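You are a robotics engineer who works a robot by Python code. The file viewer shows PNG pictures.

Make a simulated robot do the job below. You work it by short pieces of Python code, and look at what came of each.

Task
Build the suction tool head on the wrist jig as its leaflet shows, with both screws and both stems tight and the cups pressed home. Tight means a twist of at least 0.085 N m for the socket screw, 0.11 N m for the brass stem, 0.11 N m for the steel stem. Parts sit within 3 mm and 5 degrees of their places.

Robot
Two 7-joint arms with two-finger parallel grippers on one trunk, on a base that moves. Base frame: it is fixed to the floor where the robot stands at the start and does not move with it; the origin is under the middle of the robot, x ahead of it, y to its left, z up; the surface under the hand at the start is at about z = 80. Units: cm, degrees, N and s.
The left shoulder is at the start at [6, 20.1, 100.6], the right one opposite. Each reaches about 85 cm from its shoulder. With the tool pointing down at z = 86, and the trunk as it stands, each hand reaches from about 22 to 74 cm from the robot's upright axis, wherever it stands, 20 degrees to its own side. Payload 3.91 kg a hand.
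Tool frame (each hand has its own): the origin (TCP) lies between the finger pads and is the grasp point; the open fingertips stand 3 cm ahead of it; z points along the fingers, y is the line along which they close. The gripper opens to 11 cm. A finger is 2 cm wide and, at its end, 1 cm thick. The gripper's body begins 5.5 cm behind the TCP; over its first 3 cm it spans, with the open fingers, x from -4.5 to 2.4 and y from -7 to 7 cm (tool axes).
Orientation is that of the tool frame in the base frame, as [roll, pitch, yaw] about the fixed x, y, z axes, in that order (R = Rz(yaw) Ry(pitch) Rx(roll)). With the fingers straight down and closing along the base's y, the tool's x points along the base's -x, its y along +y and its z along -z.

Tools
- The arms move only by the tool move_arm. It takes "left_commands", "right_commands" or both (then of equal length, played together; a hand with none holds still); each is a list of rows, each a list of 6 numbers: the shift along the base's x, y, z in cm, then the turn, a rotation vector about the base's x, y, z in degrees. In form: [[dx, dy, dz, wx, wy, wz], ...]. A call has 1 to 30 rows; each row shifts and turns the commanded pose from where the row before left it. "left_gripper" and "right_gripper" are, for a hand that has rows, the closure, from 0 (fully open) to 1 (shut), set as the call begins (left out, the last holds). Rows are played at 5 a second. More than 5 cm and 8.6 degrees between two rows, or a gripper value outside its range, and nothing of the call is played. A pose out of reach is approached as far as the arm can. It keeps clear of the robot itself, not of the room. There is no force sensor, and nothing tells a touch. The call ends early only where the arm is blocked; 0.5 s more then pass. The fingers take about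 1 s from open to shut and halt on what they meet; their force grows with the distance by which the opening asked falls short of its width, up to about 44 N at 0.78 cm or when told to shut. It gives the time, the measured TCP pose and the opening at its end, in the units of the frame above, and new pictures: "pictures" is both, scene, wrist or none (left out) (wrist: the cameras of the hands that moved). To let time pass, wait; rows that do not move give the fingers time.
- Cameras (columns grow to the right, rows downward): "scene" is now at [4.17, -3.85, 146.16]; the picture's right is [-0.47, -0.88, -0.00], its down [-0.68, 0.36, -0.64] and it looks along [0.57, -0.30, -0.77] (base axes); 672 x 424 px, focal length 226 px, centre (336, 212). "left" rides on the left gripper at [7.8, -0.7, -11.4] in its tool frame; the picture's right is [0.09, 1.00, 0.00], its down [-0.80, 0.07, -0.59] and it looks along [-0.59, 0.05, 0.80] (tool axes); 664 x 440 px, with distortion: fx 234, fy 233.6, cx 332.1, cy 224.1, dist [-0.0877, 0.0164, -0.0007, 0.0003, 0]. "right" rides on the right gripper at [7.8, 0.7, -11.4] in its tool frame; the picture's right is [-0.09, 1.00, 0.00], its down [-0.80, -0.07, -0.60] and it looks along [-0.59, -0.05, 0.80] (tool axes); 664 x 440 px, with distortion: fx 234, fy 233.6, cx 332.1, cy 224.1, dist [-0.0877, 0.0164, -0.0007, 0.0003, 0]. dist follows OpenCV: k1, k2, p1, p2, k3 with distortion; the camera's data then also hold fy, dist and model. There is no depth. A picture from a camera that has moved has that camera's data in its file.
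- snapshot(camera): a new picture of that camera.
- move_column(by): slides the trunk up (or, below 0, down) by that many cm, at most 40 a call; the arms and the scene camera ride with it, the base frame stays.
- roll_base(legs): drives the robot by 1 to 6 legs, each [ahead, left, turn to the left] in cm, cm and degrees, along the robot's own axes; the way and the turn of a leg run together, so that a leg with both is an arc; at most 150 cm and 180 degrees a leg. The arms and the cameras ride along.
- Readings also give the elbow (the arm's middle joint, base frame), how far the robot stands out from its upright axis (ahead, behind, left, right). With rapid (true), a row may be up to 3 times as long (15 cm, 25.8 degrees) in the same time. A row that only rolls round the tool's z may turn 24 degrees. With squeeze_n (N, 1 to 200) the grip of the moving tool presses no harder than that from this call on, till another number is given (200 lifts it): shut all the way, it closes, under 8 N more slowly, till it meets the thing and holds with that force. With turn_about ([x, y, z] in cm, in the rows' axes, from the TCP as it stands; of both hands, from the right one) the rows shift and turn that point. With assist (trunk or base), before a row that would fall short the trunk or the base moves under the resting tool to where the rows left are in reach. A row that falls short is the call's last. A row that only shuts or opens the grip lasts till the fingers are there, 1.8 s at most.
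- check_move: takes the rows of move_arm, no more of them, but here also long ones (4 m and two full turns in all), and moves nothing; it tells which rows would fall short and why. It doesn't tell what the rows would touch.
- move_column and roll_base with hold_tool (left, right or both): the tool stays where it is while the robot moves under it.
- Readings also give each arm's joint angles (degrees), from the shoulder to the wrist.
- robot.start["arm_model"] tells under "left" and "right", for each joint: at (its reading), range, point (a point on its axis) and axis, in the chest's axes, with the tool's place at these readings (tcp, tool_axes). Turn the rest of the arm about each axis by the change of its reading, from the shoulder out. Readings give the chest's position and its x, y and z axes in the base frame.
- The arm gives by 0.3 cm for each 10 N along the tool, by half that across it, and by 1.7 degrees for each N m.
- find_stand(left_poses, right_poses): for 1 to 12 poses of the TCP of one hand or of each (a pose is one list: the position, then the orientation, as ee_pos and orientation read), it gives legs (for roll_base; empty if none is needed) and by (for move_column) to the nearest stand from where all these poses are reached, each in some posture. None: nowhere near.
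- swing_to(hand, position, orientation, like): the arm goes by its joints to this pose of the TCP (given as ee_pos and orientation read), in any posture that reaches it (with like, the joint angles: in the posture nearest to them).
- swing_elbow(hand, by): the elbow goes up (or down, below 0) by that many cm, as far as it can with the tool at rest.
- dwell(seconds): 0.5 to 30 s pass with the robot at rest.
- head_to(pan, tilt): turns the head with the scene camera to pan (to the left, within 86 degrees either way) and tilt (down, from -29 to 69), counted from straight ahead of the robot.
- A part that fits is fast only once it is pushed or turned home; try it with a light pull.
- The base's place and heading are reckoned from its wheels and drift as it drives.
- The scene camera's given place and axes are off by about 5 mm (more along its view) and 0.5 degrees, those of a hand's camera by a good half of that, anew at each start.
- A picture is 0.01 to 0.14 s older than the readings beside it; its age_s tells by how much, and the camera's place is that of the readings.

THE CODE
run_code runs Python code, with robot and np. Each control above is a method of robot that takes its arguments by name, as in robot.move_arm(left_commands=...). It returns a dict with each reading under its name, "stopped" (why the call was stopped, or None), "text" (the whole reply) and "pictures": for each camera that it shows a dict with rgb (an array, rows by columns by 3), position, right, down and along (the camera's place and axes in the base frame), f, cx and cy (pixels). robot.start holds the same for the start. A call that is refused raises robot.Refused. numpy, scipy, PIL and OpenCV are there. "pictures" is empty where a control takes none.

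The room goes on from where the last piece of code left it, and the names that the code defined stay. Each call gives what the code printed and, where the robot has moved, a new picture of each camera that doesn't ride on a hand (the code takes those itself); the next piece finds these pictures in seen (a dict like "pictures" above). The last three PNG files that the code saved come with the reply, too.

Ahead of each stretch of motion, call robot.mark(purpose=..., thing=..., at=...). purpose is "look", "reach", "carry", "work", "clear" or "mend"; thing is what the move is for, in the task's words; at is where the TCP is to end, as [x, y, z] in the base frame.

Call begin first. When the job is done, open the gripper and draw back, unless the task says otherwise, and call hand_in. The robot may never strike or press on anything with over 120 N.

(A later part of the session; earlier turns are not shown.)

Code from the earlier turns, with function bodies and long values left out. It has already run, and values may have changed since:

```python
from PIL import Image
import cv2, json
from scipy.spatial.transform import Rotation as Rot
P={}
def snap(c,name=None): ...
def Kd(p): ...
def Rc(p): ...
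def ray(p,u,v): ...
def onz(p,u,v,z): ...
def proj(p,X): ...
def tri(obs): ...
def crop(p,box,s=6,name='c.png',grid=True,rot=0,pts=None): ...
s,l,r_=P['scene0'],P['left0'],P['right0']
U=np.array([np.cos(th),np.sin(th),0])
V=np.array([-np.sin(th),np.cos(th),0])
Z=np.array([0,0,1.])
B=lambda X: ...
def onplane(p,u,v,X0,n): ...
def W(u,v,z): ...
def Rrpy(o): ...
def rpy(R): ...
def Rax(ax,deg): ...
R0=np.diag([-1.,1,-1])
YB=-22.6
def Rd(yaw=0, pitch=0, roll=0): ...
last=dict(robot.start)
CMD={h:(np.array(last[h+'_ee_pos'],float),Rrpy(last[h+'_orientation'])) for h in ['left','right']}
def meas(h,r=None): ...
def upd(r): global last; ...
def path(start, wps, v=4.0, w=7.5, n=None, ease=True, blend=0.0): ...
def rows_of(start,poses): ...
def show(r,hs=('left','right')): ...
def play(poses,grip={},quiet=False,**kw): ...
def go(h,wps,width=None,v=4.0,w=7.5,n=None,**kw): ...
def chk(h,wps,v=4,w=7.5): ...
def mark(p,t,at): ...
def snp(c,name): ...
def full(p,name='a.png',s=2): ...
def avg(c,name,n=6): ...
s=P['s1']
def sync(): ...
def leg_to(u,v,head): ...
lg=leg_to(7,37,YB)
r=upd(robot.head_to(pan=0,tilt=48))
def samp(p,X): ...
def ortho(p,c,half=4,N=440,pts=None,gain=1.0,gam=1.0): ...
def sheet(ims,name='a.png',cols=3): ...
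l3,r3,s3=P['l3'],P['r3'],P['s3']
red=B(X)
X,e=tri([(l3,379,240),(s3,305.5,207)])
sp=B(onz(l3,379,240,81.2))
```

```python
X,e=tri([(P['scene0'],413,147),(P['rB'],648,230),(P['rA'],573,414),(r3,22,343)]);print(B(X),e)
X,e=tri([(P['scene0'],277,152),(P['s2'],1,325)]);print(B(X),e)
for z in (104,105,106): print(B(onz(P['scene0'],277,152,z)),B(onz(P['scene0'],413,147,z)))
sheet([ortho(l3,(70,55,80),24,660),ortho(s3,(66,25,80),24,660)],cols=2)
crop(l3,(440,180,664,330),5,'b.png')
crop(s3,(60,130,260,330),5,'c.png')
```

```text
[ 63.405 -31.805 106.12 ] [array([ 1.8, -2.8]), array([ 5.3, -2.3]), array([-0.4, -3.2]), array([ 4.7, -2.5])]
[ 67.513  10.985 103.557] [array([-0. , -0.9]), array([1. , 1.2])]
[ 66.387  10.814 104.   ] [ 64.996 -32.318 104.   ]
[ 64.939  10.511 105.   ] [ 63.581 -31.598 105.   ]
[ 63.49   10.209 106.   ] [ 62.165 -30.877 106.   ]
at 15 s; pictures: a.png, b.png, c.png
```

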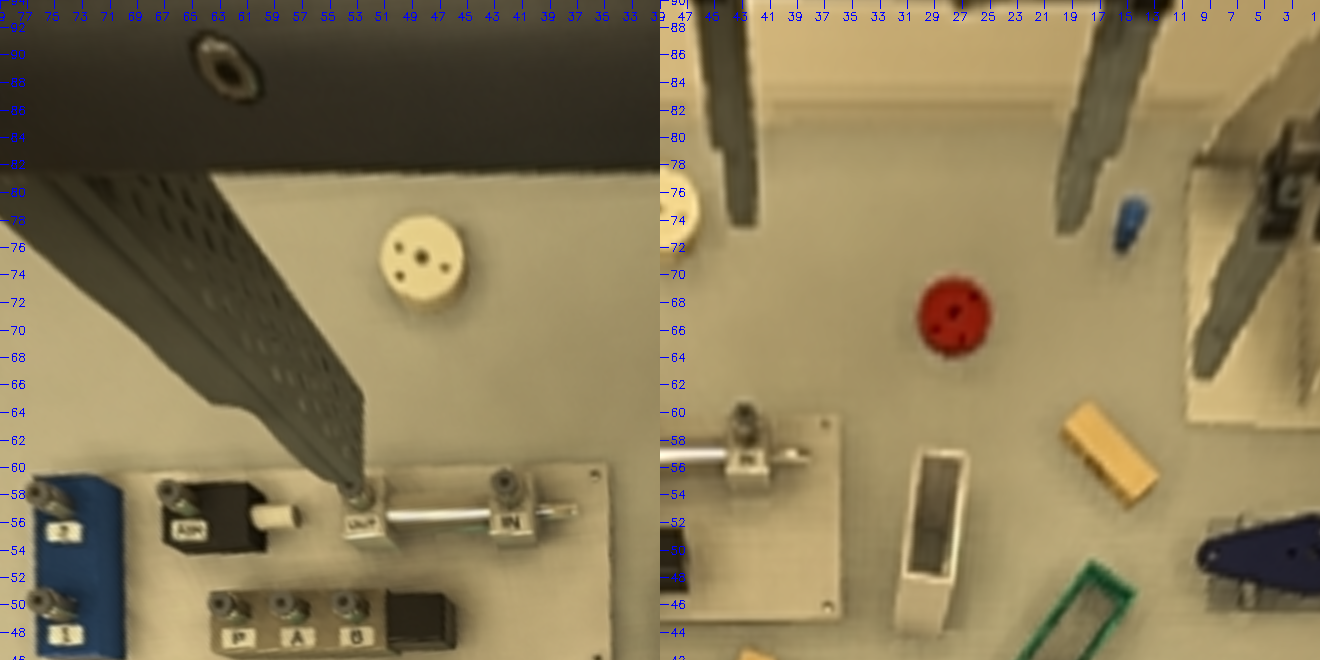

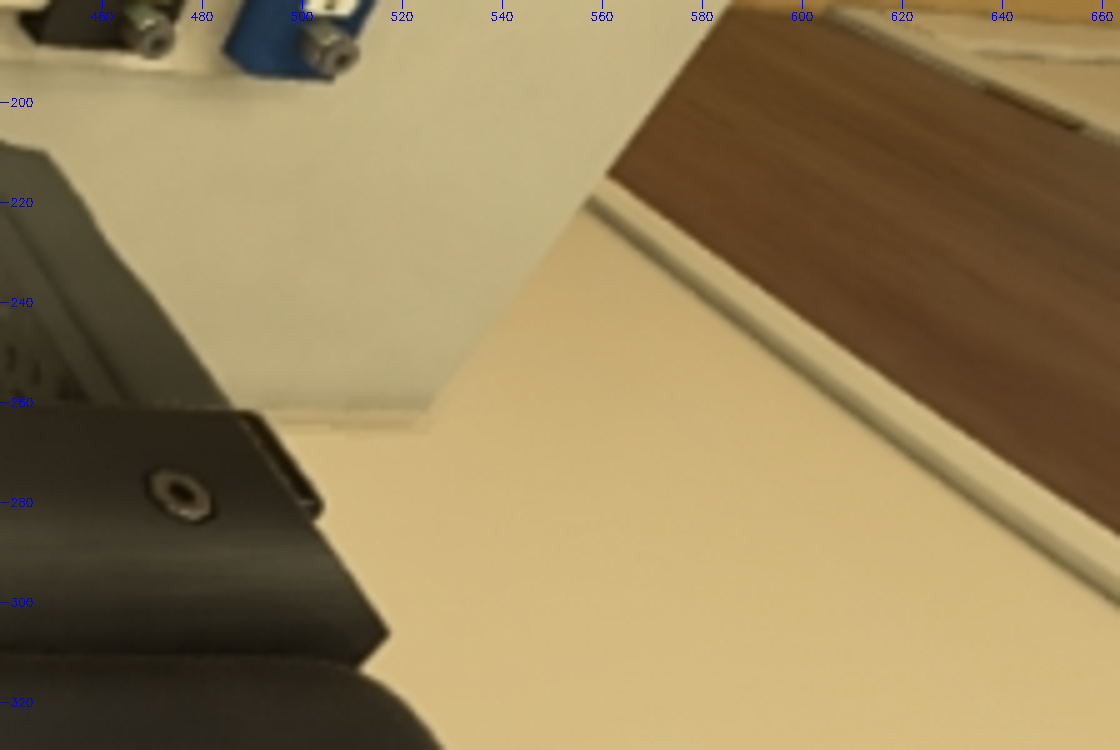

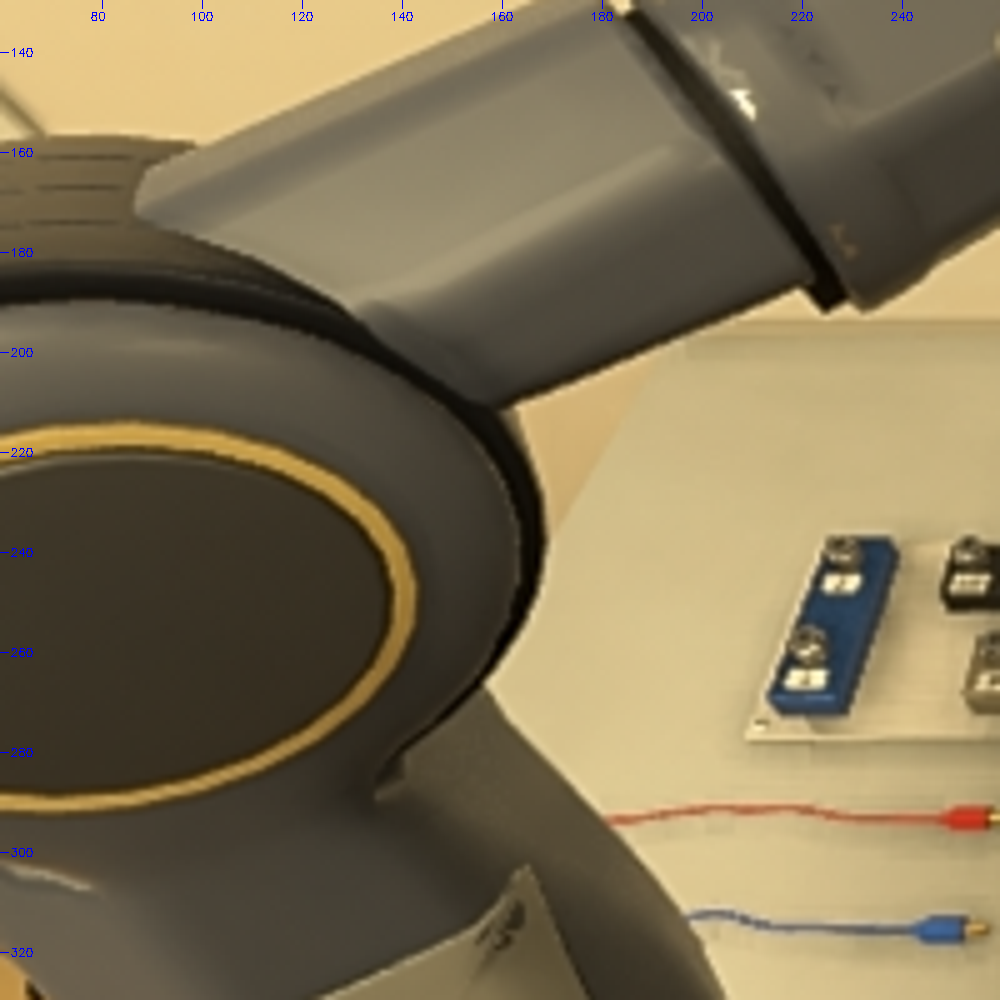

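```python
print(B(onz(P['left0'],530,281,0)),B(onz(P['left0'],521,290,0)),B(onz(l3,604,181,0)),B(onz(l3,590,181,0)))
AM=robot.start['arm_model']
from scipy.optimize import least_squares
def fk(h,q,r=None):
    r=r or last;m=AM[h];R=np.eye(3);t=np.zeros(3);pts=[]
    for i in range(7):
        a=np.array(m['axis'][i]);p=np.array(m['point'][i]);Ri=Rax(a,q[i]-m['at'][i])
        pts.append(R@p+t)
        t=R@(p-Ri@p)+t;R=R@Ri
    C=np.array(r['chest axes']).T;c=np.array(r['chest position'])
    return C@(R@np.array(m['tcp'])+t)+c, C@R@np.array(m['tool_axes']).T, [C@x+c for x in pts]
for h in ['left','right']:
    p,R,_=fk(h,last[h+'_joint angles']);p2,R2=meas(h);print(p-p2,np.degrees(Rot.from_matrix(R@R2.T).as_rotvec()))
def ik(h,poses,q0=None,r=None):
    q=np.array(q0 if q0 is not None else last[h+'_joint angles'],float)
    for p,R in poses:
        qq=q.copy()
        def f(x):
            a,Ra,_=fk(h,x,r);return np.r_[a-p,30*Rot.from_matrix(Ra@R.T).as_rotvec(),0.002*(x-qq)]
        q=least_squares(f,q).x
    return q
Ls=(W(74.4,48,83.3),Rd(0));Rr=(W(67.4,26.5,83.2),Rd(-70))
print(ik('left',path(CMD['left'],[Ls])),ik('right',path(CMD['right'],[Rr])))
chk('left',[(W(70,47,97),Rd(0)),Ls]);chk('right',[(W(62,24,98),Rd(-40)),Rr])
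```

```text
[ 86.57  239.055   0.   ] [ 98.794 242.944   0.   ] [ 79.939 214.599  -0.   ] [ 81.021 204.439   0.   ]
[-0.097  0.228  0.145] [-0.198 -0.067 -0.056]
[-0.184  0.09   0.075] [-0.107  0.115  0.058]
[-10.544  73.023  -5.705  35.803 -14.9    74.882  13.181] [ -4.957  60.39   11.352  64.086 -33.137  64.347  97.731]
every row is in reach
every row is in reach
at 15 s; pictures: scene
```

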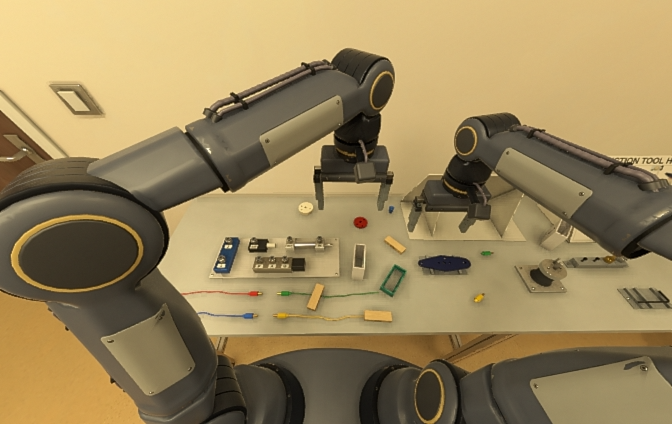

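```python
def go2(lw,rw,lwid=None,rwid=None,v=4.0,w=7.5,**kw):
    n=max(len(path(CMD['left'],lw,v,w)),len(path(CMD['right'],rw,v,w)))
    g={}
    if lwid is not None: g['left']=1-lwid/11
    if rwid is not None: g['right']=1-rwid/11
    return play({'left':path(CMD['left'],lw,v,w,n),'right':path(CMD['right'],rw,v,w,n)},g,**kw)
mark('reach','spacer and red disc',W(70,48,96))
go2([(W(70,48,96),Rd(0))],[(W(60,24.5,100),Rd(-35))],8.0,8.0)
print(B(np.array(last['right_elbow'])),B(np.array(last['left_elbow'])))
l4=avg('left','l4',4);r4=avg('right','r4',4)
full(l4,'a.png');full(r4,'b.png')
```

```text
left uvz [70.037 48.066 96.18 ] err [0.037 0.066 0.18 ] rot [ 0.2  0.1 -0.1] w 8.01 j [-16.5, 55.0, -6.6, 48.6, -14.4, 81.2, 15.2]
right uvz [59.816 24.531 99.94 ] err [-0.184  0.031 -0.06 ] rot [-0.08  0.06  0.1 ] w 8.01 j [-2.7, 37.1, 23.5, 76.3, -33.0, 79.6, 66.8]
[ 33.461   8.48  126.32 ] [ 39.79   56.456 121.5  ]
at 18 s; pictures: scene, a.png, b.png
```

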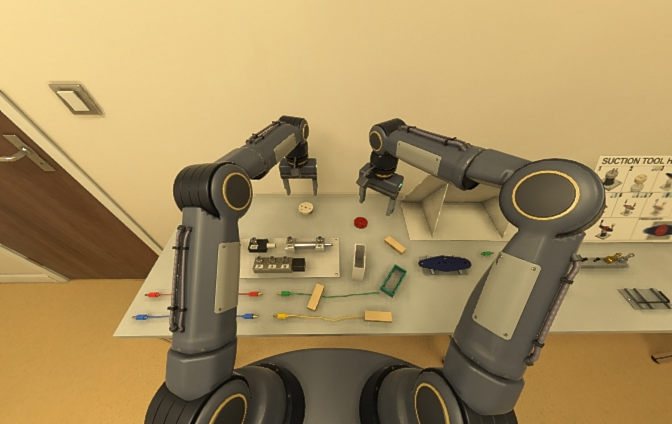

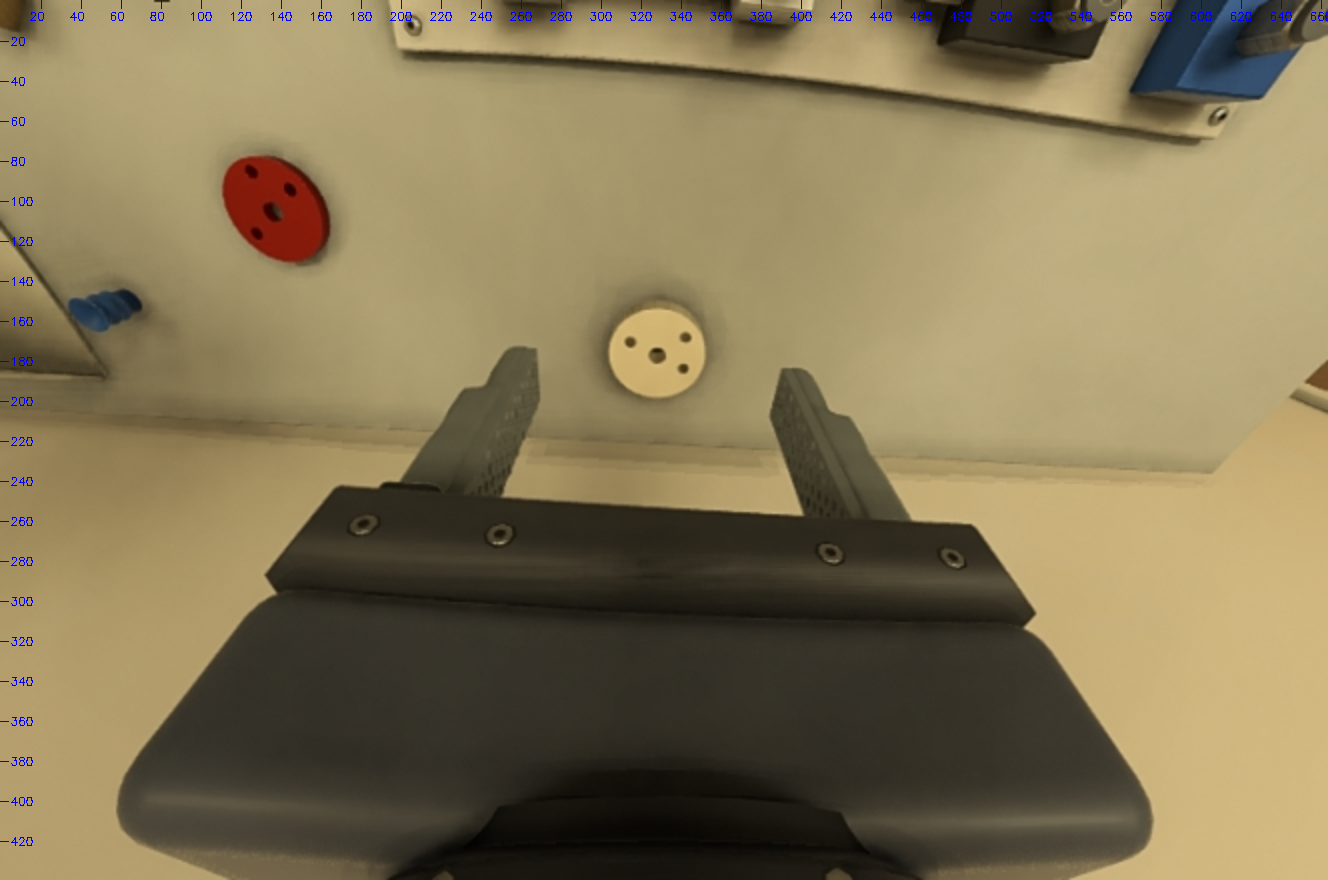

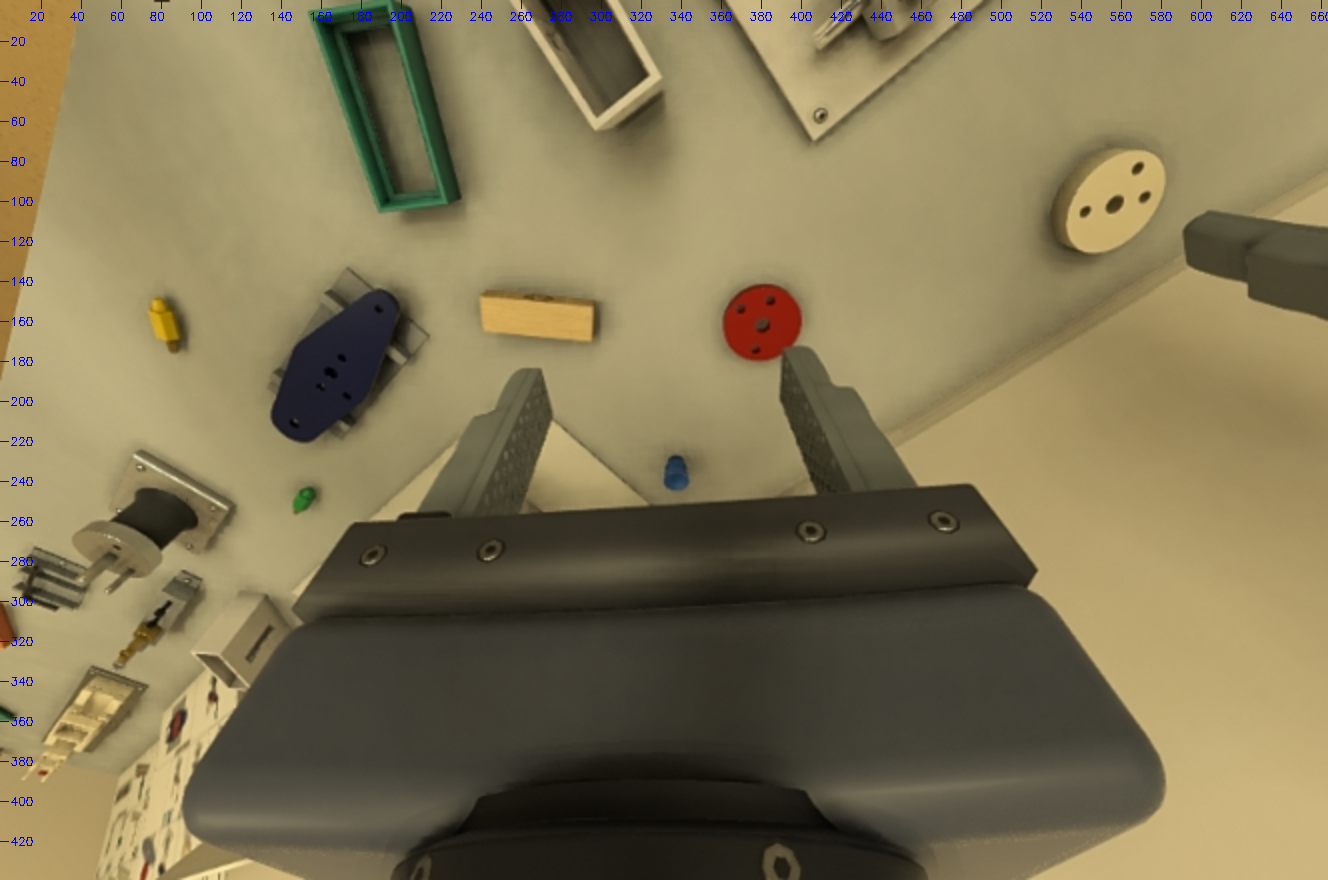

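```python
for k,p in P.items():
    if 'tcp' in p:
        t,R=p['tcp'];print(k,R.T@(p['position']-t),np.round(Rot.from_matrix(R.T@Rc(p).T).as_rotvec(degrees=True),2))
from scipy.ndimage import gaussian_filter1d
def circ(p,X,r,n=Z,hole=True,arc=None,win=None,it=3,fixr=False,dbg=False):
    # centre X (base frame), radius r in the plane with normal n; edge from the face colour
    X=np.array(X,float);n=np.array(n,float);e1=-V-(-V@n)*n;e1/=np.linalg.norm(e1);e2=np.cross(n,e1)
    dist=np.linalg.norm(X-p['position']);pix=dist/p['f']
    for _ in range(it):
        w=win or 2.6*pix
        an=np.radians(np.arange(0,360,6) if arc is None else np.concatenate([np.arange(a,b,3) for a,b in arc]))
        rr=np.linspace(max(r-w,0.0),r+w,41)
        D=np.cos(an)[:,None]*e1+np.sin(an)[:,None]*e2
        I=samp(p,X+rr[None,:,None]*D[:,None,:])
        g=np.linalg.norm(gaussian_filter1d(I,1.5,axis=1,order=1,mode='nearest'),axis=2)
        g[:,:3]=0;g[:,-3:]=0
        k=g.argmax(1);k=np.clip(k,1,39);i=np.arange(len(an))
        den=g[i,k-1]-2*g[i,k]+g[i,k+1];off=np.where(np.abs(den)>1e-9,0.5*(g[i,k-1]-g[i,k+1])/np.where(den==0,1,den),0).clip(-1,1)
        re=rr[k]+off*(rr[1]-rr[0]);wt=np.minimum(g[i,k]/np.median(g[i,k]),1)
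        xy=np.c_[re*np.cos(an),re*np.sin(an)]
        f=lambda c:wt*(np.linalg.norm(xy-c[:2],axis=1)-(r if fixr else c[2]))
        s_=least_squares(f,[0,0,r],loss='soft_l1',f_scale=0.25*pix)
        X=X+s_.x[0]*e1+s_.x[1]*e2
        if not fixr: r=s_.x[2]
    return X,r,np.sqrt(np.mean(s_.fun**2))/pix
def pol(c,r,a): return np.array(c,float)+r*(np.cos(np.radians(a))*-V+np.sin(np.radians(a))*U)
def ang(d): return np.degrees(np.arctan2(d@U,-(d@V)))
HOLES={'c':(0,0,.45),'a':(1.8,0,.3),'b':(1.8,180,.3),'d':(2.0,63.5,.3)}
def disc(p,c,a,verbose=True,keys='cabd'):
    out={}
    X,r,e=circ(p,c,.45);c=X
    for k in keys:
        R_,A_,r0=HOLES[k];X,r,e=circ(p,pol(c,R_,a+A_),r0);out[k]=X
        if verbose: print('  ',k,B(X),'r %.3f e %.2f'%(r,e),'' if k=='c' else 'R %.3f A %.1f'%(np.linalg.norm(X-out['c']),(ang(X-out['c'])-A_)%360))
    return out
for nm,p,uv,z,a in [('sp l4',l4,(328.5,177),81.2,156),('sp r4',r4,(557,101.5),81.2,156),('sp l3',l3,(379,239.5),81.2,156),('red l4',l4,(136,105),80.6,219.5),('red r4',r4,(381,162),80.6,219.5),('red r3',r3,(408,223.5),80.6,219.5),('red l3',l3,(295,210),80.6,219.5)]:
    print(nm);disc(p,onz(p,*uv,z),a)
sheet([ortho(l4,(74.4,48,81.2)),ortho(r4,(74.4,48,81.2)),ortho(l4,(67.4,26.5,80.6),gain=1.3),ortho(r4,(67.4,26.5,80.6),gain=1.3)],cols=2)
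```

```text
left0 [  7.93   -0.71  -11.316] [-29.65 -26.92  81.9 ]
right0 [  7.83    0.76  -11.421] [-27.7  -30.29  91.49]
rA [  7.734   0.987 -11.307] [-27.6  -30.1   91.54]
rB [  7.906   0.775 -11.321] [-27.77 -30.05  91.52]
rC [  7.553   0.64  -11.447] [-27.34 -30.19  91.42]
l3 [  8.053  -0.679 -11.234] [-29.35 -27.11  81.74]
r3 [  7.881   0.686 -11.359] [-27.52 -30.2   91.47]
l4 [  8.206  -0.707 -11.298] [-29.48 -27.13  81.86]
r4 [  7.804   0.648 -11.301] [-27.58 -30.21  91.45]
sp l4
   c [74.192 47.968 81.2  ] r 0.521 e 0.12 
   a [74.929 49.647 81.2  ] r 0.319 e 0.12 R 1.833 A 156.3
   b [73.439 46.284 81.2  ] r 0.329 e 0.13 R 1.845 A 155.9
   d [72.865 49.569 81.2  ] r 0.320 e 0.12 R 2.079 A 156.2
sp r4
   c [74.141 48.431 81.2  ] r 0.523 e 0.06 
   a [74.868 50.085 81.2  ] r 0.325 e 0.07 R 1.806 A 156.3
   b [73.401 46.78  81.2  ] r 0.325 e 0.06 R 1.810 A 155.9
   d [72.848 49.993 81.2  ] r 0.325 e 0.06 R 2.028 A 156.1
sp l3
   c [74.332 47.875 81.2  ] r 0.450 e 0.21 
   a [75.009 49.547 81.2  ] r 0.293 e 0.09 R 1.804 A 158.0
   b [73.577 46.276 81.2  ] r 0.293 e 0.09 R 1.768 A 154.7
   d [72.99  49.478 81.2  ] r 0.280 e 0.10 R 2.091 A 156.4
red l4
   c [67.313 26.196 80.6  ] r 0.510 e 0.12 
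   a [66.131 27.612 80.6  ] r 0.326 e 0.08 R 1.844 A 219.9
   b [68.494 24.797 80.6  ] r 0.325 e 0.09 R 1.831 A 220.2
   d [65.118 25.709 80.6  ] r 0.446 e 0.70 R 2.249 A 219.0
red r4
   c [67.334 26.834 80.6  ] r 0.507 e 0.44 
   a [66.196 28.215 80.6  ] r 0.296 e 0.14 R 1.790 A 219.5
   b [68.59 25.47 80.6 ] r 0.253 e 0.41 R 1.855 A 222.6
   d [65.419 26.355 80.6  ] r 0.295 e 0.13 R 1.974 A 220.5
red r3
   c [67.7   26.797 80.6  ] r 0.473 e 0.17 
   a [66.522 28.231 80.6  ] r 0.320 e 0.87 R 1.855 A 219.4
   b [69.041 25.157 80.6  ] r 0.618 e 0.79 R 2.119 A 219.3
   d [65.803 26.325 80.6  ] r 0.254 e 0.15 R 1.954 A 220.5
red l3
   c [67.675 26.296 80.6  ] r 0.376 e 0.31 
   a [66.359 27.638 80.6  ] r 0.308 e 0.09 R 1.880 A 224.4
   b [69.164 24.753 80.6  ] r 0.561 e 0.78 R 2.145 A 224.0
   d [65.544 25.776 80.6  ] r 0.289 e 0.12 R 2.194 A 220.2
at 18 s; pictures: a.png
```

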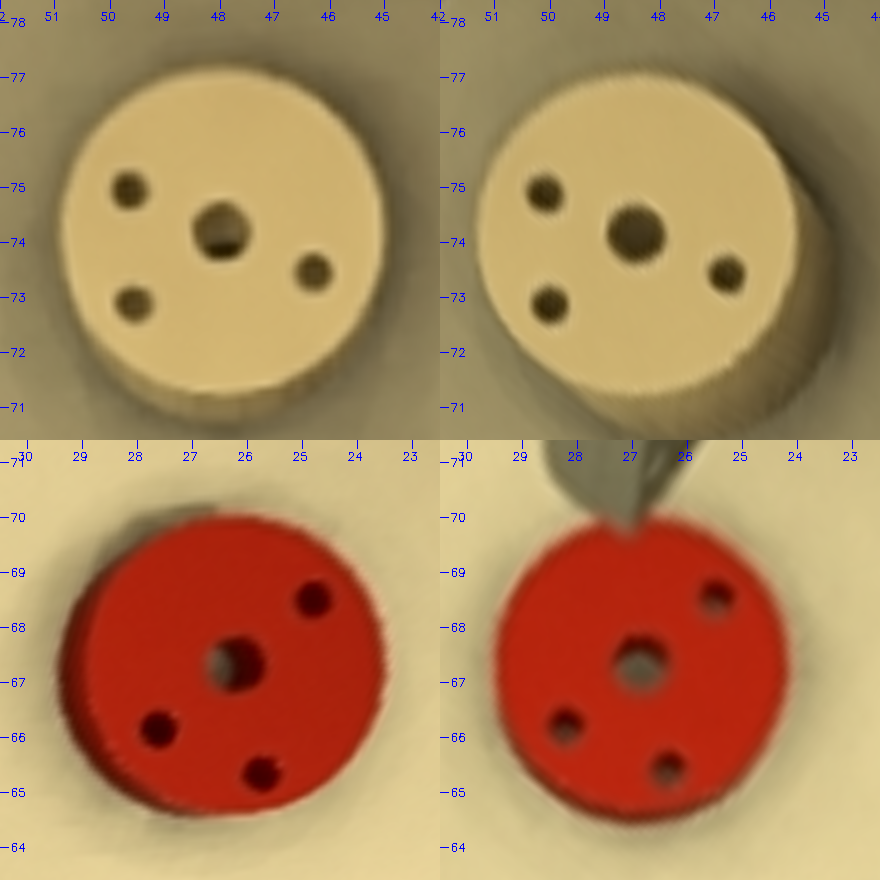

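```python
r=robot.snapshot(camera='left');print(r['text'],r['taken'])
print(last['text'])
for i in range(2):
    r=upd(robot.dwell(seconds=0.5));print(r['text'])
    for h in ['left','right']:
        p=robot.snapshot(camera=h)['pictures'][h];t,R=meas(h)
        print(h,p['position'],R.T@(p['position']-t),np.round(Rot.from_matrix(R.T@Rc(p).T).as_rotvec(degrees=True),2))
```

```text
taken 
t: 18.1
left_ee_pos: [83.13, 17.46, 96.18]
left_orientation: [179.8, -0.1, 157.3]
left_width: 8.01
left_joint angles: [-16.5, 55.0, -6.6, 48.6, -14.4, 81.2, 15.2]
left_elbow: [58.43, 36.83, 121.5]
right_ee_pos: [64.65, -0.34, 99.94]
right_orientation: [-179.9, 0.0, 122.5]
right_width: 8.01
right_joint angles: [-2.7, 37.1, 23.5, 76.3, -33.0, 79.6, 66.8]
right_elbow: [34.15, -5.03, 126.32]
left joints allow a turn about the tool's z of: [200.0, -170.0]
right joints allow a turn about the tool's z of: [120.0, -250.0]
trunk travel left (down, up): [-45.0, 14.0]
robot x, y, heading: [21.04, 31.35, -22.6]
stands out: [67.2, 28.7, 28.9, 36.3]
chest position: [21.14, 31.16, 100.66]
chest axes: [[0.9226, -0.3857, -0.0026], [0.3857, 0.9226, 0.0002], [0.0023, -0.0012, 1.0]]
head pan, tilt: [0.0, 48.1]
t: 18.6
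left_ee_pos: [83.13, 17.46, 96.18]
left_orientation: [179.8, -0.1, 157.3]
left_width: 8.01
left_joint angles: [-16.5, 55.0, -6.6, 48.5, -14.4, 81.2, 15.2]
left_elbow: [58.43, 36.83, 121.5]
right_ee_pos: [64.65, -0.34, 99.94]
right_orientation: [-179.9, 0.0, 122.5]
right_width: 8.01
right_joint angles: [-2.7, 37.0, 23.5, 76.3, -33.0, 79.6, 66.8]
right_elbow: [34.15, -5.03, 126.32]
trunk travel left (down, up): [-45.0, 14.0]
robot x, y, heading: [21.04, 31.35, -22.6]
stands out: [67.2, 28.7, 28.9, 36.3]
chest position: [21.15, 31.16, 100.66]
chest axes: [[0.9226, -0.3858, -0.0026], [0.3858, 0.9226, 0.0002], [0.0024, -0.0012, 1.0]]
head pan, tilt: [0.0, 48.1]
left [ 75.29  19.93 107.49] [  8.206  -0.707 -11.298] [-29.47 -27.12  81.86]
right [ 61.03   6.6  111.24] [  7.798   0.656 -11.301] [-27.58 -30.21  91.45]
t: 19.1
left_ee_pos: [83.13, 17.46, 96.17]
left_orientation: [179.8, -0.1, 157.3]
left_width: 8.01
left_joint angles: [-16.5, 55.0, -6.6, 48.5, -14.4, 81.2, 15.2]
left_elbow: [58.43, 36.83, 121.5]
right_ee_pos: [64.65, -0.34, 99.94]
right_orientation: [-179.9, 0.0, 122.5]
right_width: 8.01
right_joint angles: [-2.7, 37.0, 23.5, 76.3, -33.0, 79.6, 66.8]
right_elbow: [34.15, -5.03, 126.32]
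trunk travel left (down, up): [-45.0, 14.0]
robot x, y, heading: [21.04, 31.35, -22.6]
stands out: [67.2, 28.7, 28.9, 36.3]
chest position: [21.15, 31.16, 100.66]
chest axes: [[0.9226, -0.3857, -0.0026], [0.3858, 0.9226, 0.0002], [0.0024, -0.0012, 1.0]]
head pan, tilt: [0.0, 48.1]
left [ 75.29  19.93 107.48] [  8.206  -0.707 -11.298] [-29.47 -27.11  81.86]
right [ 61.03   6.6  111.24] [  7.798   0.656 -11.301] [-27.58 -30.21  91.45]
at 19 s; pictures: scene
```

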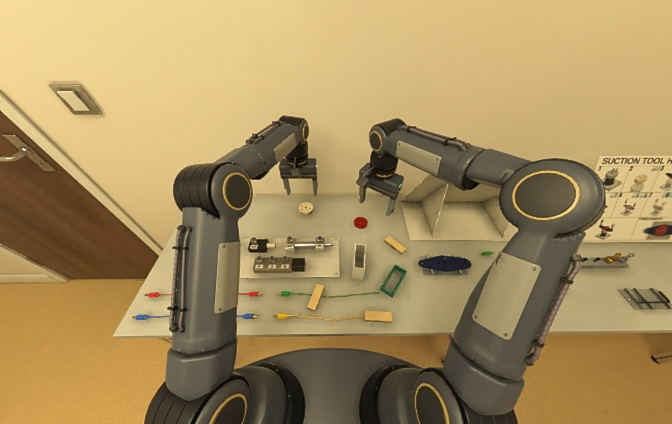

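```python
def tile(p,box,s=8,gam=1.0,pts=None,gain=1.0):
    x0,y0,x1,y1=[int(round(b)) for b in box]
    src=p.get('f32',p['rgb']).astype(np.float32)
    xs=(np.arange((x1-x0)*s)+.5)/s-.5+x0;ys=(np.arange((y1-y0)*s)+.5)/s-.5+y0
    mx,my=np.meshgrid(xs.astype(np.float32),ys.astype(np.float32))
    a=cv2.remap(src,mx,my,cv2.INTER_CUBIC)
    a=np.ascontiguousarray((255*(np.clip(a*gain,0,255)/255)**gam).astype(np.uint8))
    st=5 if s>=10 else 10 if s>=4 else 20
    for x in range((x0//st+1)*st,x1,st):
        X=int((x-x0+.5)*s); cv2.line(a,(X,0),(X,8),(0,0,255),1); cv2.putText(a,str(x),(X-12,20),0,.38,(0,0,255),1)
    for y in range((y0//st+1)*st,y1,st):
        Y=int((y-y0+.5)*s); cv2.line(a,(0,Y),(8,Y),(0,0,255),1); cv2.putText(a,str(y),(10,Y+4),0,.38,(0,0,255),1)
    if pts is not None:
        for u,v in pts: cv2.drawMarker(a,(int(round((u-x0+.5)*s-.5)),int(round((v-y0+.5)*s-.5))),(255,0,255),cv2.MARKER_CROSS,9,1)
    return a
NOM={}
for h in ['left','right']:
    ps=[p for p in P.values() if p.get('hand')==h]
    NOM[h]=(np.mean([p['tcp'][1].T@(p['position']-p['tcp'][0]) for p in ps],0),Rot.from_matrix([p['tcp'][1].T@Rc(p).T for p in ps]).mean().as_matrix())
    print(h,NOM[h])
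NOM['left']=(np.array([7.8,-.7,-11.4]),NOM['left'][1]);NOM['right']=(np.array([7.8,.7,-11.4]),NOM['right'][1])
MNT=dict(NOM)
def withcam(p,pos,Rcw):
    q=dict(p);q['position']=np.array(pos);q['right'],q['down'],q['along']=Rcw.T;return q
def toolcam(p): return withcam(p,*MNT[p['hand']])
def fpts(w): return np.array([[x,y*w/2,3] for y in(-1,1) for x in (1,-1)])
ims=[]
for p,w in [(l3,11.01),(l4,8.01),(r3,11.05),(r4,8.01)]:
    uv=proj(toolcam(p),fpts(w))
    for k in (0,2):
        c=uv[k:k+2].mean(0);ims.append(tile(p,(c[0]-20,c[1]-30,c[0]+20,c[1]+30),8,pts=uv,gam=.7))
sheet(ims,cols=4)
```

```text
left (array([  8.063,  -0.699, -11.283]), array([[ 0.088, -0.8  , -0.593],
       [ 0.996,  0.071,  0.052],
       [ 0.001, -0.596,  0.803]]))
right (array([  7.785,   0.749, -11.359]), array([[-0.088, -0.801, -0.592],
       [ 0.996, -0.07 , -0.053],
       [ 0.001, -0.595,  0.804]]))
at 19 s; pictures: a.png
```

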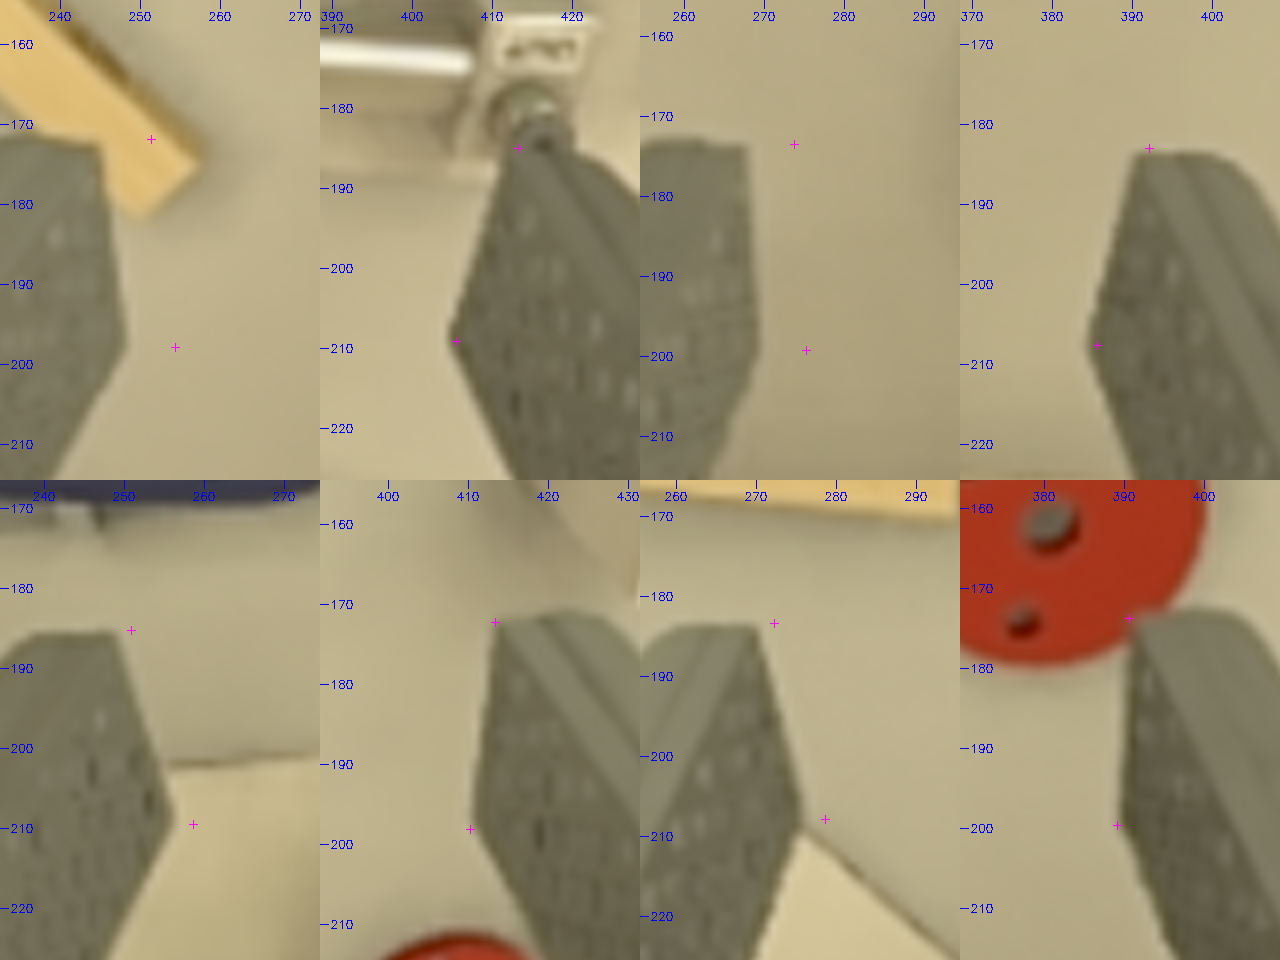

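```python
def circ(p,X,r,n=Z,ch=None,arc=None,win=None,it=3,fixr=False,sig=1.5):
    # ch: colour weights whose value rises outward across the edge (None: any edge)
    X=np.array(X,float);n=np.array(n,float);e1=-V-(-V@n)*n
    if np.linalg.norm(e1)<.2: e1=U-(U@n)*n
    e1/=np.linalg.norm(e1);e2=np.cross(n,e1)
    pix=np.linalg.norm(X-p['position'])/p['f']
    for j in range(it):
        w=win or 2.4*pix
        an=np.radians(np.arange(0,360,6) if arc is None else np.concatenate([np.arange(a,b,3) for a,b in arc]))
        rr=np.linspace(max(r-w,0.0),r+w,41)
        D=np.cos(an)[:,None]*e1+np.sin(an)[:,None]*e2
        I=samp(p,X+rr[None,:,None]*D[:,None,:])
        G=gaussian_filter1d(I,sig,axis=1,order=1,mode='nearest')
        g=np.linalg.norm(G,axis=2) if ch is None else np.maximum(G@np.array(ch,float),1e-6)
        g[:,:3]=0;g[:,-3:]=0
        k=np.clip(g.argmax(1),1,39);i=np.arange(len(an))
        den=g[i,k-1]-2*g[i,k]+g[i,k+1];off=np.where(np.abs(den)>1e-9,0.5*(g[i,k-1]-g[i,k+1])/np.where(den==0,1,den),0).clip(-1,1)
        re=rr[k]+off*(rr[1]-rr[0]);wt=np.minimum(g[i,k]/np.median(g[i,k]),1)
        xy=np.c_[re*np.cos(an),re*np.sin(an)]
        f=lambda c:wt*(np.linalg.norm(xy-c[:2],axis=1)-(r if fixr else c[2]))
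        s_=least_squares(f,[0,0,r],loss='soft_l1',f_scale=0.25*pix)
        X=X+s_.x[0]*e1+s_.x[1]*e2
        if not fixr and j>0: r=s_.x[2]
    return X,r,np.sqrt(np.mean(s_.fun**2))/pix
HOLES={'c':(0,0,.5),'a':(1.8,0,.32),'b':(1.8,180,.32),'d':(2.012,63.43,.32)}
OBS=[]  # (picture, point, u, v, sigma)
def addobs(pn,name,uv,sg=.25):
    global OBS
    OBS=[o for o in OBS if not(o[0]==pn and o[1]==name)]+[(pn,name,float(uv[0]),float(uv[1]),sg)]
def disc(pn,name,c,a,ch=(1,1,1),keys='cabd',verbose=False,p=None,add=True):
    p=p or P[pn];out={}
    if 'c' in keys: c,r,e=circ(p,c,.5,ch=ch)
    txt=''
    for k in keys:
        R_,A_,r0=HOLES[k];X,r,e=circ(p,pol(c,R_,a+A_),r0,ch=ch);out[k]=X
        txt+=' %s[r%.2f e%.2f'%(k,r,e)+(']' if k=='c' else ' R%.3f A%.1f]'%(np.linalg.norm(X-c),(ang(X-c)-A_+180)%360-180))
        if add and e<.35: addobs(pn,name+k,proj(p,X)[0])
    print(pn,name,B(c),txt)
    return out
RED=(1,-.6,-.2)
for pn,uv in [('l4',(328.5,177)),('r4',(557,101.5)),('l3',(379,239.5))]: disc(pn,'sp',onz(P[pn],*uv,81.2),156)
for pn,uv in [('l4',(136,105)),('r4',(381,162)),('r3',(408,223.5)),('l3',(295,210))]: disc(pn,'rd',onz(P[pn],*uv,80.6),219.8,RED)
FT=[('left',11.01,[(245.0,172.6),(248.3,198.2),(411.8,185),(404.7,209)]),('left',8.01,[(268.0,173.6),(269.5,199.5),(390.2,183.7),(384.3,208.2)]),
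    ('right',11.05,[(248.8,185.5),(256.3,209.3),(413.3,172),(410.5,198.5)]),('right',8.01,[(270.2,184),(275.8,208.5),(390.6,173.6),(389.5,199.5)])]
def pr(Xc,p):
    K,d=Kd(p);x=Xc[:,0]/Xc[:,2];y=Xc[:,1]/Xc[:,2];r2=x*x+y*y;k=1+d[0]*r2+d[1]*r2*r2
    return np.c_[K[0,0]*(x*k+2*d[2]*x*y+d[3]*(r2+2*x*x))+K[0,2],K[1,1]*(y*k+d[2]*(r2+2*y*y)+2*d[3]*x*y)+K[1,2]]
def E(w): return cv2.Rodrigues(np.radians(np.array(w,float)))[0]
def Lg(R): return np.degrees(cv2.Rodrigues(R)[0][:,0])
PTS={};FIT={};CONS=[]
def ba(verbose=True):
    names=sorted({o[1] for o in OBS if len({q[0] for q in OBS if q[1]==o[1]})>=2 or o[1] in PTS.get('_keep',[])})
    obs=[o for o in OBS if o[1] in names];pics=sorted({o[0] for o in obs})
    X0=np.array([PTS[n] if n in PTS else tri([(P[o[0]],o[2],o[3]) for o in obs if o[1]==n])[0] for n in names])
    idx={n:i for i,n in enumerate(names)}
    by={pn:[o for o in obs if o[0]==pn] for pn in pics}
    I={pn:np.array([idx[o[1]] for o in by[pn]]) for pn in pics};UV={pn:np.array([o[2:4] for o in by[pn]]) for pn in pics};SG={pn:np.array([o[4] for o in by[pn]])[:,None] for pn in pics}
    cons=[c for c in CONS if all(n in idx for n in c[0])]
    def unpack(x):
        m={h:(NOM[h][0]+x[6*i:6*i+3],E(x[6*i+3:6*i+6])@NOM[h][1]) for i,h in enumerate(['left','right'])}
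        T={pn:(P[pn]['tcp'][0]+x[15+6*i:18+6*i],E(x[18+6*i:21+6*i])@P[pn]['tcp'][1]) for i,pn in enumerate(pics)}
        return m,x[12:15],T,X0+x[15+6*len(pics):].reshape(-1,3)
    def f(x,det=False):
        m,ft,T,X=unpack(x);res=[x[0:3]/.25,x[3:6]/.25,x[6:9]/.25,x[9:12]/.25,ft/[.05,.03,.04]];D={}
        for h,w,uv in FT:
            Q=np.array([[sx*(1+ft[0]),sy*(w/2+ft[2]),3+ft[1]] for sy in(-1,1) for sx in (1,-1)])
            e=(pr((Q-m[h][0])@m[h][1],P[h+'0'])-np.array(uv));e=e[~np.isnan(e[:,0])];res.append((e/.6).ravel());D[(h,w)]=e
        for i,pn in enumerate(pics):
            p=P[pn];h=p['hand'];t,R=T[pn]
            res+= [x[15+6*i:18+6*i]/.11,x[18+6*i:21+6*i]/.13,(t+R@NOM[h][0]-p['position'])/.11,Lg(R@NOM[h][1]@Rc(p))/.13]
            if 'cmd' in p: res+=[(t-p['cmd'][0])/.15,Lg(R@p['cmd'][1].T)/.2]
            e=pr((X[I[pn]]-t-R@m[h][0])@(R@m[h][1]),p)-UV[pn];D[pn]=e
            e=e/SG[pn];res.append((e/(1+(e/2)**2)**.25).ravel())
        for ns,fn in cons: res.append(np.atleast_1d(fn(*[X[idx[n]] for n in ns])))
        return D if det else np.concatenate(res)
    s_=least_squares(f,np.zeros(15+6*len(pics)+3*len(names)),method='lm',max_nfev=20000)
    m,ft,T,X=unpack(s_.x);MNT.update(m);sd=np.sqrt(np.diag(np.linalg.inv(s_.jac.T@s_.jac)))
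    for n in names: PTS[n]=X[idx[n]]
    for pn in pics:
        t,R=T[pn];h=P[pn]['hand'];FIT[pn]=withcam(P[pn],t+R@m[h][0],R@m[h][1]);FIT[pn]['true']=T[pn]
    if verbose:
        D=f(s_.x,True);print('cost',s_.cost*2,len(s_.fun)-len(s_.x));print('mountL',s_.x[:6],sd[:6]);print('mountR',s_.x[6:12],sd[6:12]);print('ft',ft)
        for i,pn in enumerate(pics):
            p=P[pn];print(pn,'n',len(D[pn]),'rms %.2f'%np.sqrt(np.mean(D[pn]**2)),'true-read',B(T[pn][0]-p['tcp'][0]),('true-cmd',B(T[pn][0]-p['cmd'][0]),B(Lg(T[pn][1]@p['cmd'][1].T))) if 'cmd' in p else '')
        print('ft rms',[round(float(np.sqrt(np.mean(D[(h,w)]**2))),2) for h,w,_ in FT])
        if verbose>1:
            for n in names: print(n,B(PTS[n]),sd[15+6*len(pics)+3*idx[n]:][:3])
def discons(n):
    CONS.append(([n+k for k in 'cabd'],lambda c,a,b,d:np.r_[(a[2]-c[2])/.01,(b[2]-c[2])/.01,(d[2]-c[2])/.01,((a+b)/2-c)[:2]/.01,(np.linalg.norm(a-b)-3.6)/.02]))
discons('sp');discons('rd')
P['l4']['cmd']=CMD['left'];P['r4']['cmd']=CMD['right']
_avg=avg
def avg(c,name,n=4):
    p=_avg(c,name,n)
    if c!='scene': p['cmd']=CMD[c];p['w']=last[c+'_width'];p['q']=last[c+'_joint angles']
    return p
ba(2)
```

```text
l4 sp [74.191 47.968 81.2  ]  c[r0.52 e0.12] a[r0.32 e0.12 R1.835 A156.2] b[r0.33 e0.13 R1.845 A155.9] d[r0.32 e0.13 R2.077 A156.2]
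r4 sp [74.141 48.432 81.2  ]  c[r0.52 e0.06] a[r0.32 e0.07 R1.806 A156.3] b[r0.32 e0.07 R1.811 A155.9] d[r0.32 e0.05 R2.026 A156.1]
l3 sp [74.334 47.87  81.2  ]  c[r0.45 e0.19] a[r0.29 e0.11 R1.806 A158.1] b[r0.29 e0.11 R1.767 A154.7] d[r0.28 e0.10 R2.100 A156.4]
l4 rd [67.305 26.206 80.6  ]  c[r0.50 e0.18] a[r0.29 e0.15 R1.842 A-140.1] b[r0.29 e0.17 R1.848 A-139.6] d[r0.29 e0.16 R2.048 A-140.0]
r4 rd [67.32  26.824 80.6  ]  c[r0.48 e0.28] a[r0.28 e0.22 R1.796 A-141.1] b[r0.30 e0.28 R1.776 A-139.8] d[r0.29 e0.20 R1.982 A-139.7]
r3 rd [67.648 26.791 80.6  ]  c[r0.44 e0.17] a[r0.30 e0.23 R1.812 A-141.9] b[r0.30 e0.25 R1.752 A-139.6] d[r0.28 e0.21 R1.934 A-139.7]
l3 rd [67.448 26.253 80.6  ]  c[r0.46 e0.28] a[r0.24 e0.09 R1.754 A-141.3] b[r0.32 e0.29 R1.823 A-137.8] d[r0.28 e0.19 R1.948 A-139.9]
cost 41.49878455753487 112
mountL [-0.148  0.186  0.305 -0.306  0.07  -0.009] [0.062 0.051 0.091 0.155 0.155 0.112]
mountR [-0.08   0.073  0.1   -0.037  0.057  0.022] [0.067 0.055 0.093 0.162 0.169 0.115]
ft [-0.018 -0.006  0.051]
l3 n 8 rms 0.09 true-read [-0.114  0.048 -0.092] 
l4 n 8 rms 0.07 true-read [-0.191 -0.012 -0.084] ('true-cmd', array([-0.155,  0.054,  0.096]), array([ 0.149,  0.057, -0.101]))
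r3 n 4 rms 0.13 true-read [-0.092 -0.018 -0.055] 
r4 n 8 rms 0.07 true-read [ 0.084 -0.058  0.017] ('true-cmd', array([-0.1  , -0.027, -0.043]), array([-0.097, -0.007,  0.082]))
ft rms [0.28, 0.24, 0.29, 0.36]
rda [66.41  28.247 80.614] [0.083 0.081 0.156]
rdb [68.725 25.495 80.612] [0.086 0.084 0.156]
rdc [67.566 26.869 80.613] [0.084 0.083 0.156]
rdd [65.619 26.391 80.614] [0.083 0.083 0.156]
spa [74.949 49.933 81.518] [0.123 0.079 0.206]
spb [73.484 46.648 81.519] [0.12  0.077 0.206]
spc [74.217 48.29  81.519] [0.121 0.078 0.206]
spd [72.936 49.846 81.518] [0.12  0.078 0.206]
at 19 s; pictures: none, as the robot has not moved
```

```python
mark('reach','spacer and red disc',W(74.3,48.25,86.5))
go2([(W(74.3,48.25,88),Rd(0)),(W(74.3,48.25,86.3),Rd(0))],[(W(67.6,26.9,89),Rd(-70)),(W(67.6,26.9,85.8),Rd(-70))],v=3)
l5=avg('left','l5');r5=avg('right','r5')
def cam(pn):
    if pn in FIT: return FIT[pn]
    p=P[pn];h=p['hand'];t,R=p['tcp']
    R2=Rc(p).T@NOM[h][1].T;t2=p['position']-R2@NOM[h][0]
    ts=[t,t2];Rs=[R,R2]
    if 'cmd' in p: ts.append(p['cmd'][0]);Rs.append(p['cmd'][1])
    t=np.mean(ts,0);R=Rot.from_matrix(Rs).mean().as_matrix()
    q=withcam(p,t+R@MNT[h][0],R@MNT[h][1]);q['true']=(t,R);return q
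disc('l5','sp',PTS['spc'],156,p=cam('l5'));disc('r5','rd',PTS['rdc'],219.8,RED,p=cam('r5'))
full(l5,'a.png');full(r5,'b.png')
```

```text
left uvz [74.27  48.279 86.4  ] err [-0.03   0.029  0.1  ] rot [ 0.2  0.1 -0.1] w 8.01 j [-11.7, 69.3, -6.6, 37.4, -14.1, 77.0, 12.8]
right uvz [67.456 26.812 85.65 ] err [-0.144 -0.088 -0.15 ] rot [0.02 0.22 0.3 ] w 8.01 j [-5.6, 58.2, 12.8, 63.6, -33.2, 67.6, 97.9]
l5 sp [74.142 48.269 81.519]  c[r0.45 e1.00] a[r0.29 e0.75 R1.900 A159.2] b[r0.32 e1.16 R1.833 A150.6] d[r0.26 e0.89 R2.133 A157.9]
r5 rd [67.616 26.873 80.613]  c[r0.50 e0.34] a[r0.32 e0.28 R1.806 A-139.6] b[r0.30 e0.23 R1.792 A-139.9] d[r0.31 e0.29 R2.015 A-139.8]
at 21 s; pictures: scene, a.png, b.png
```

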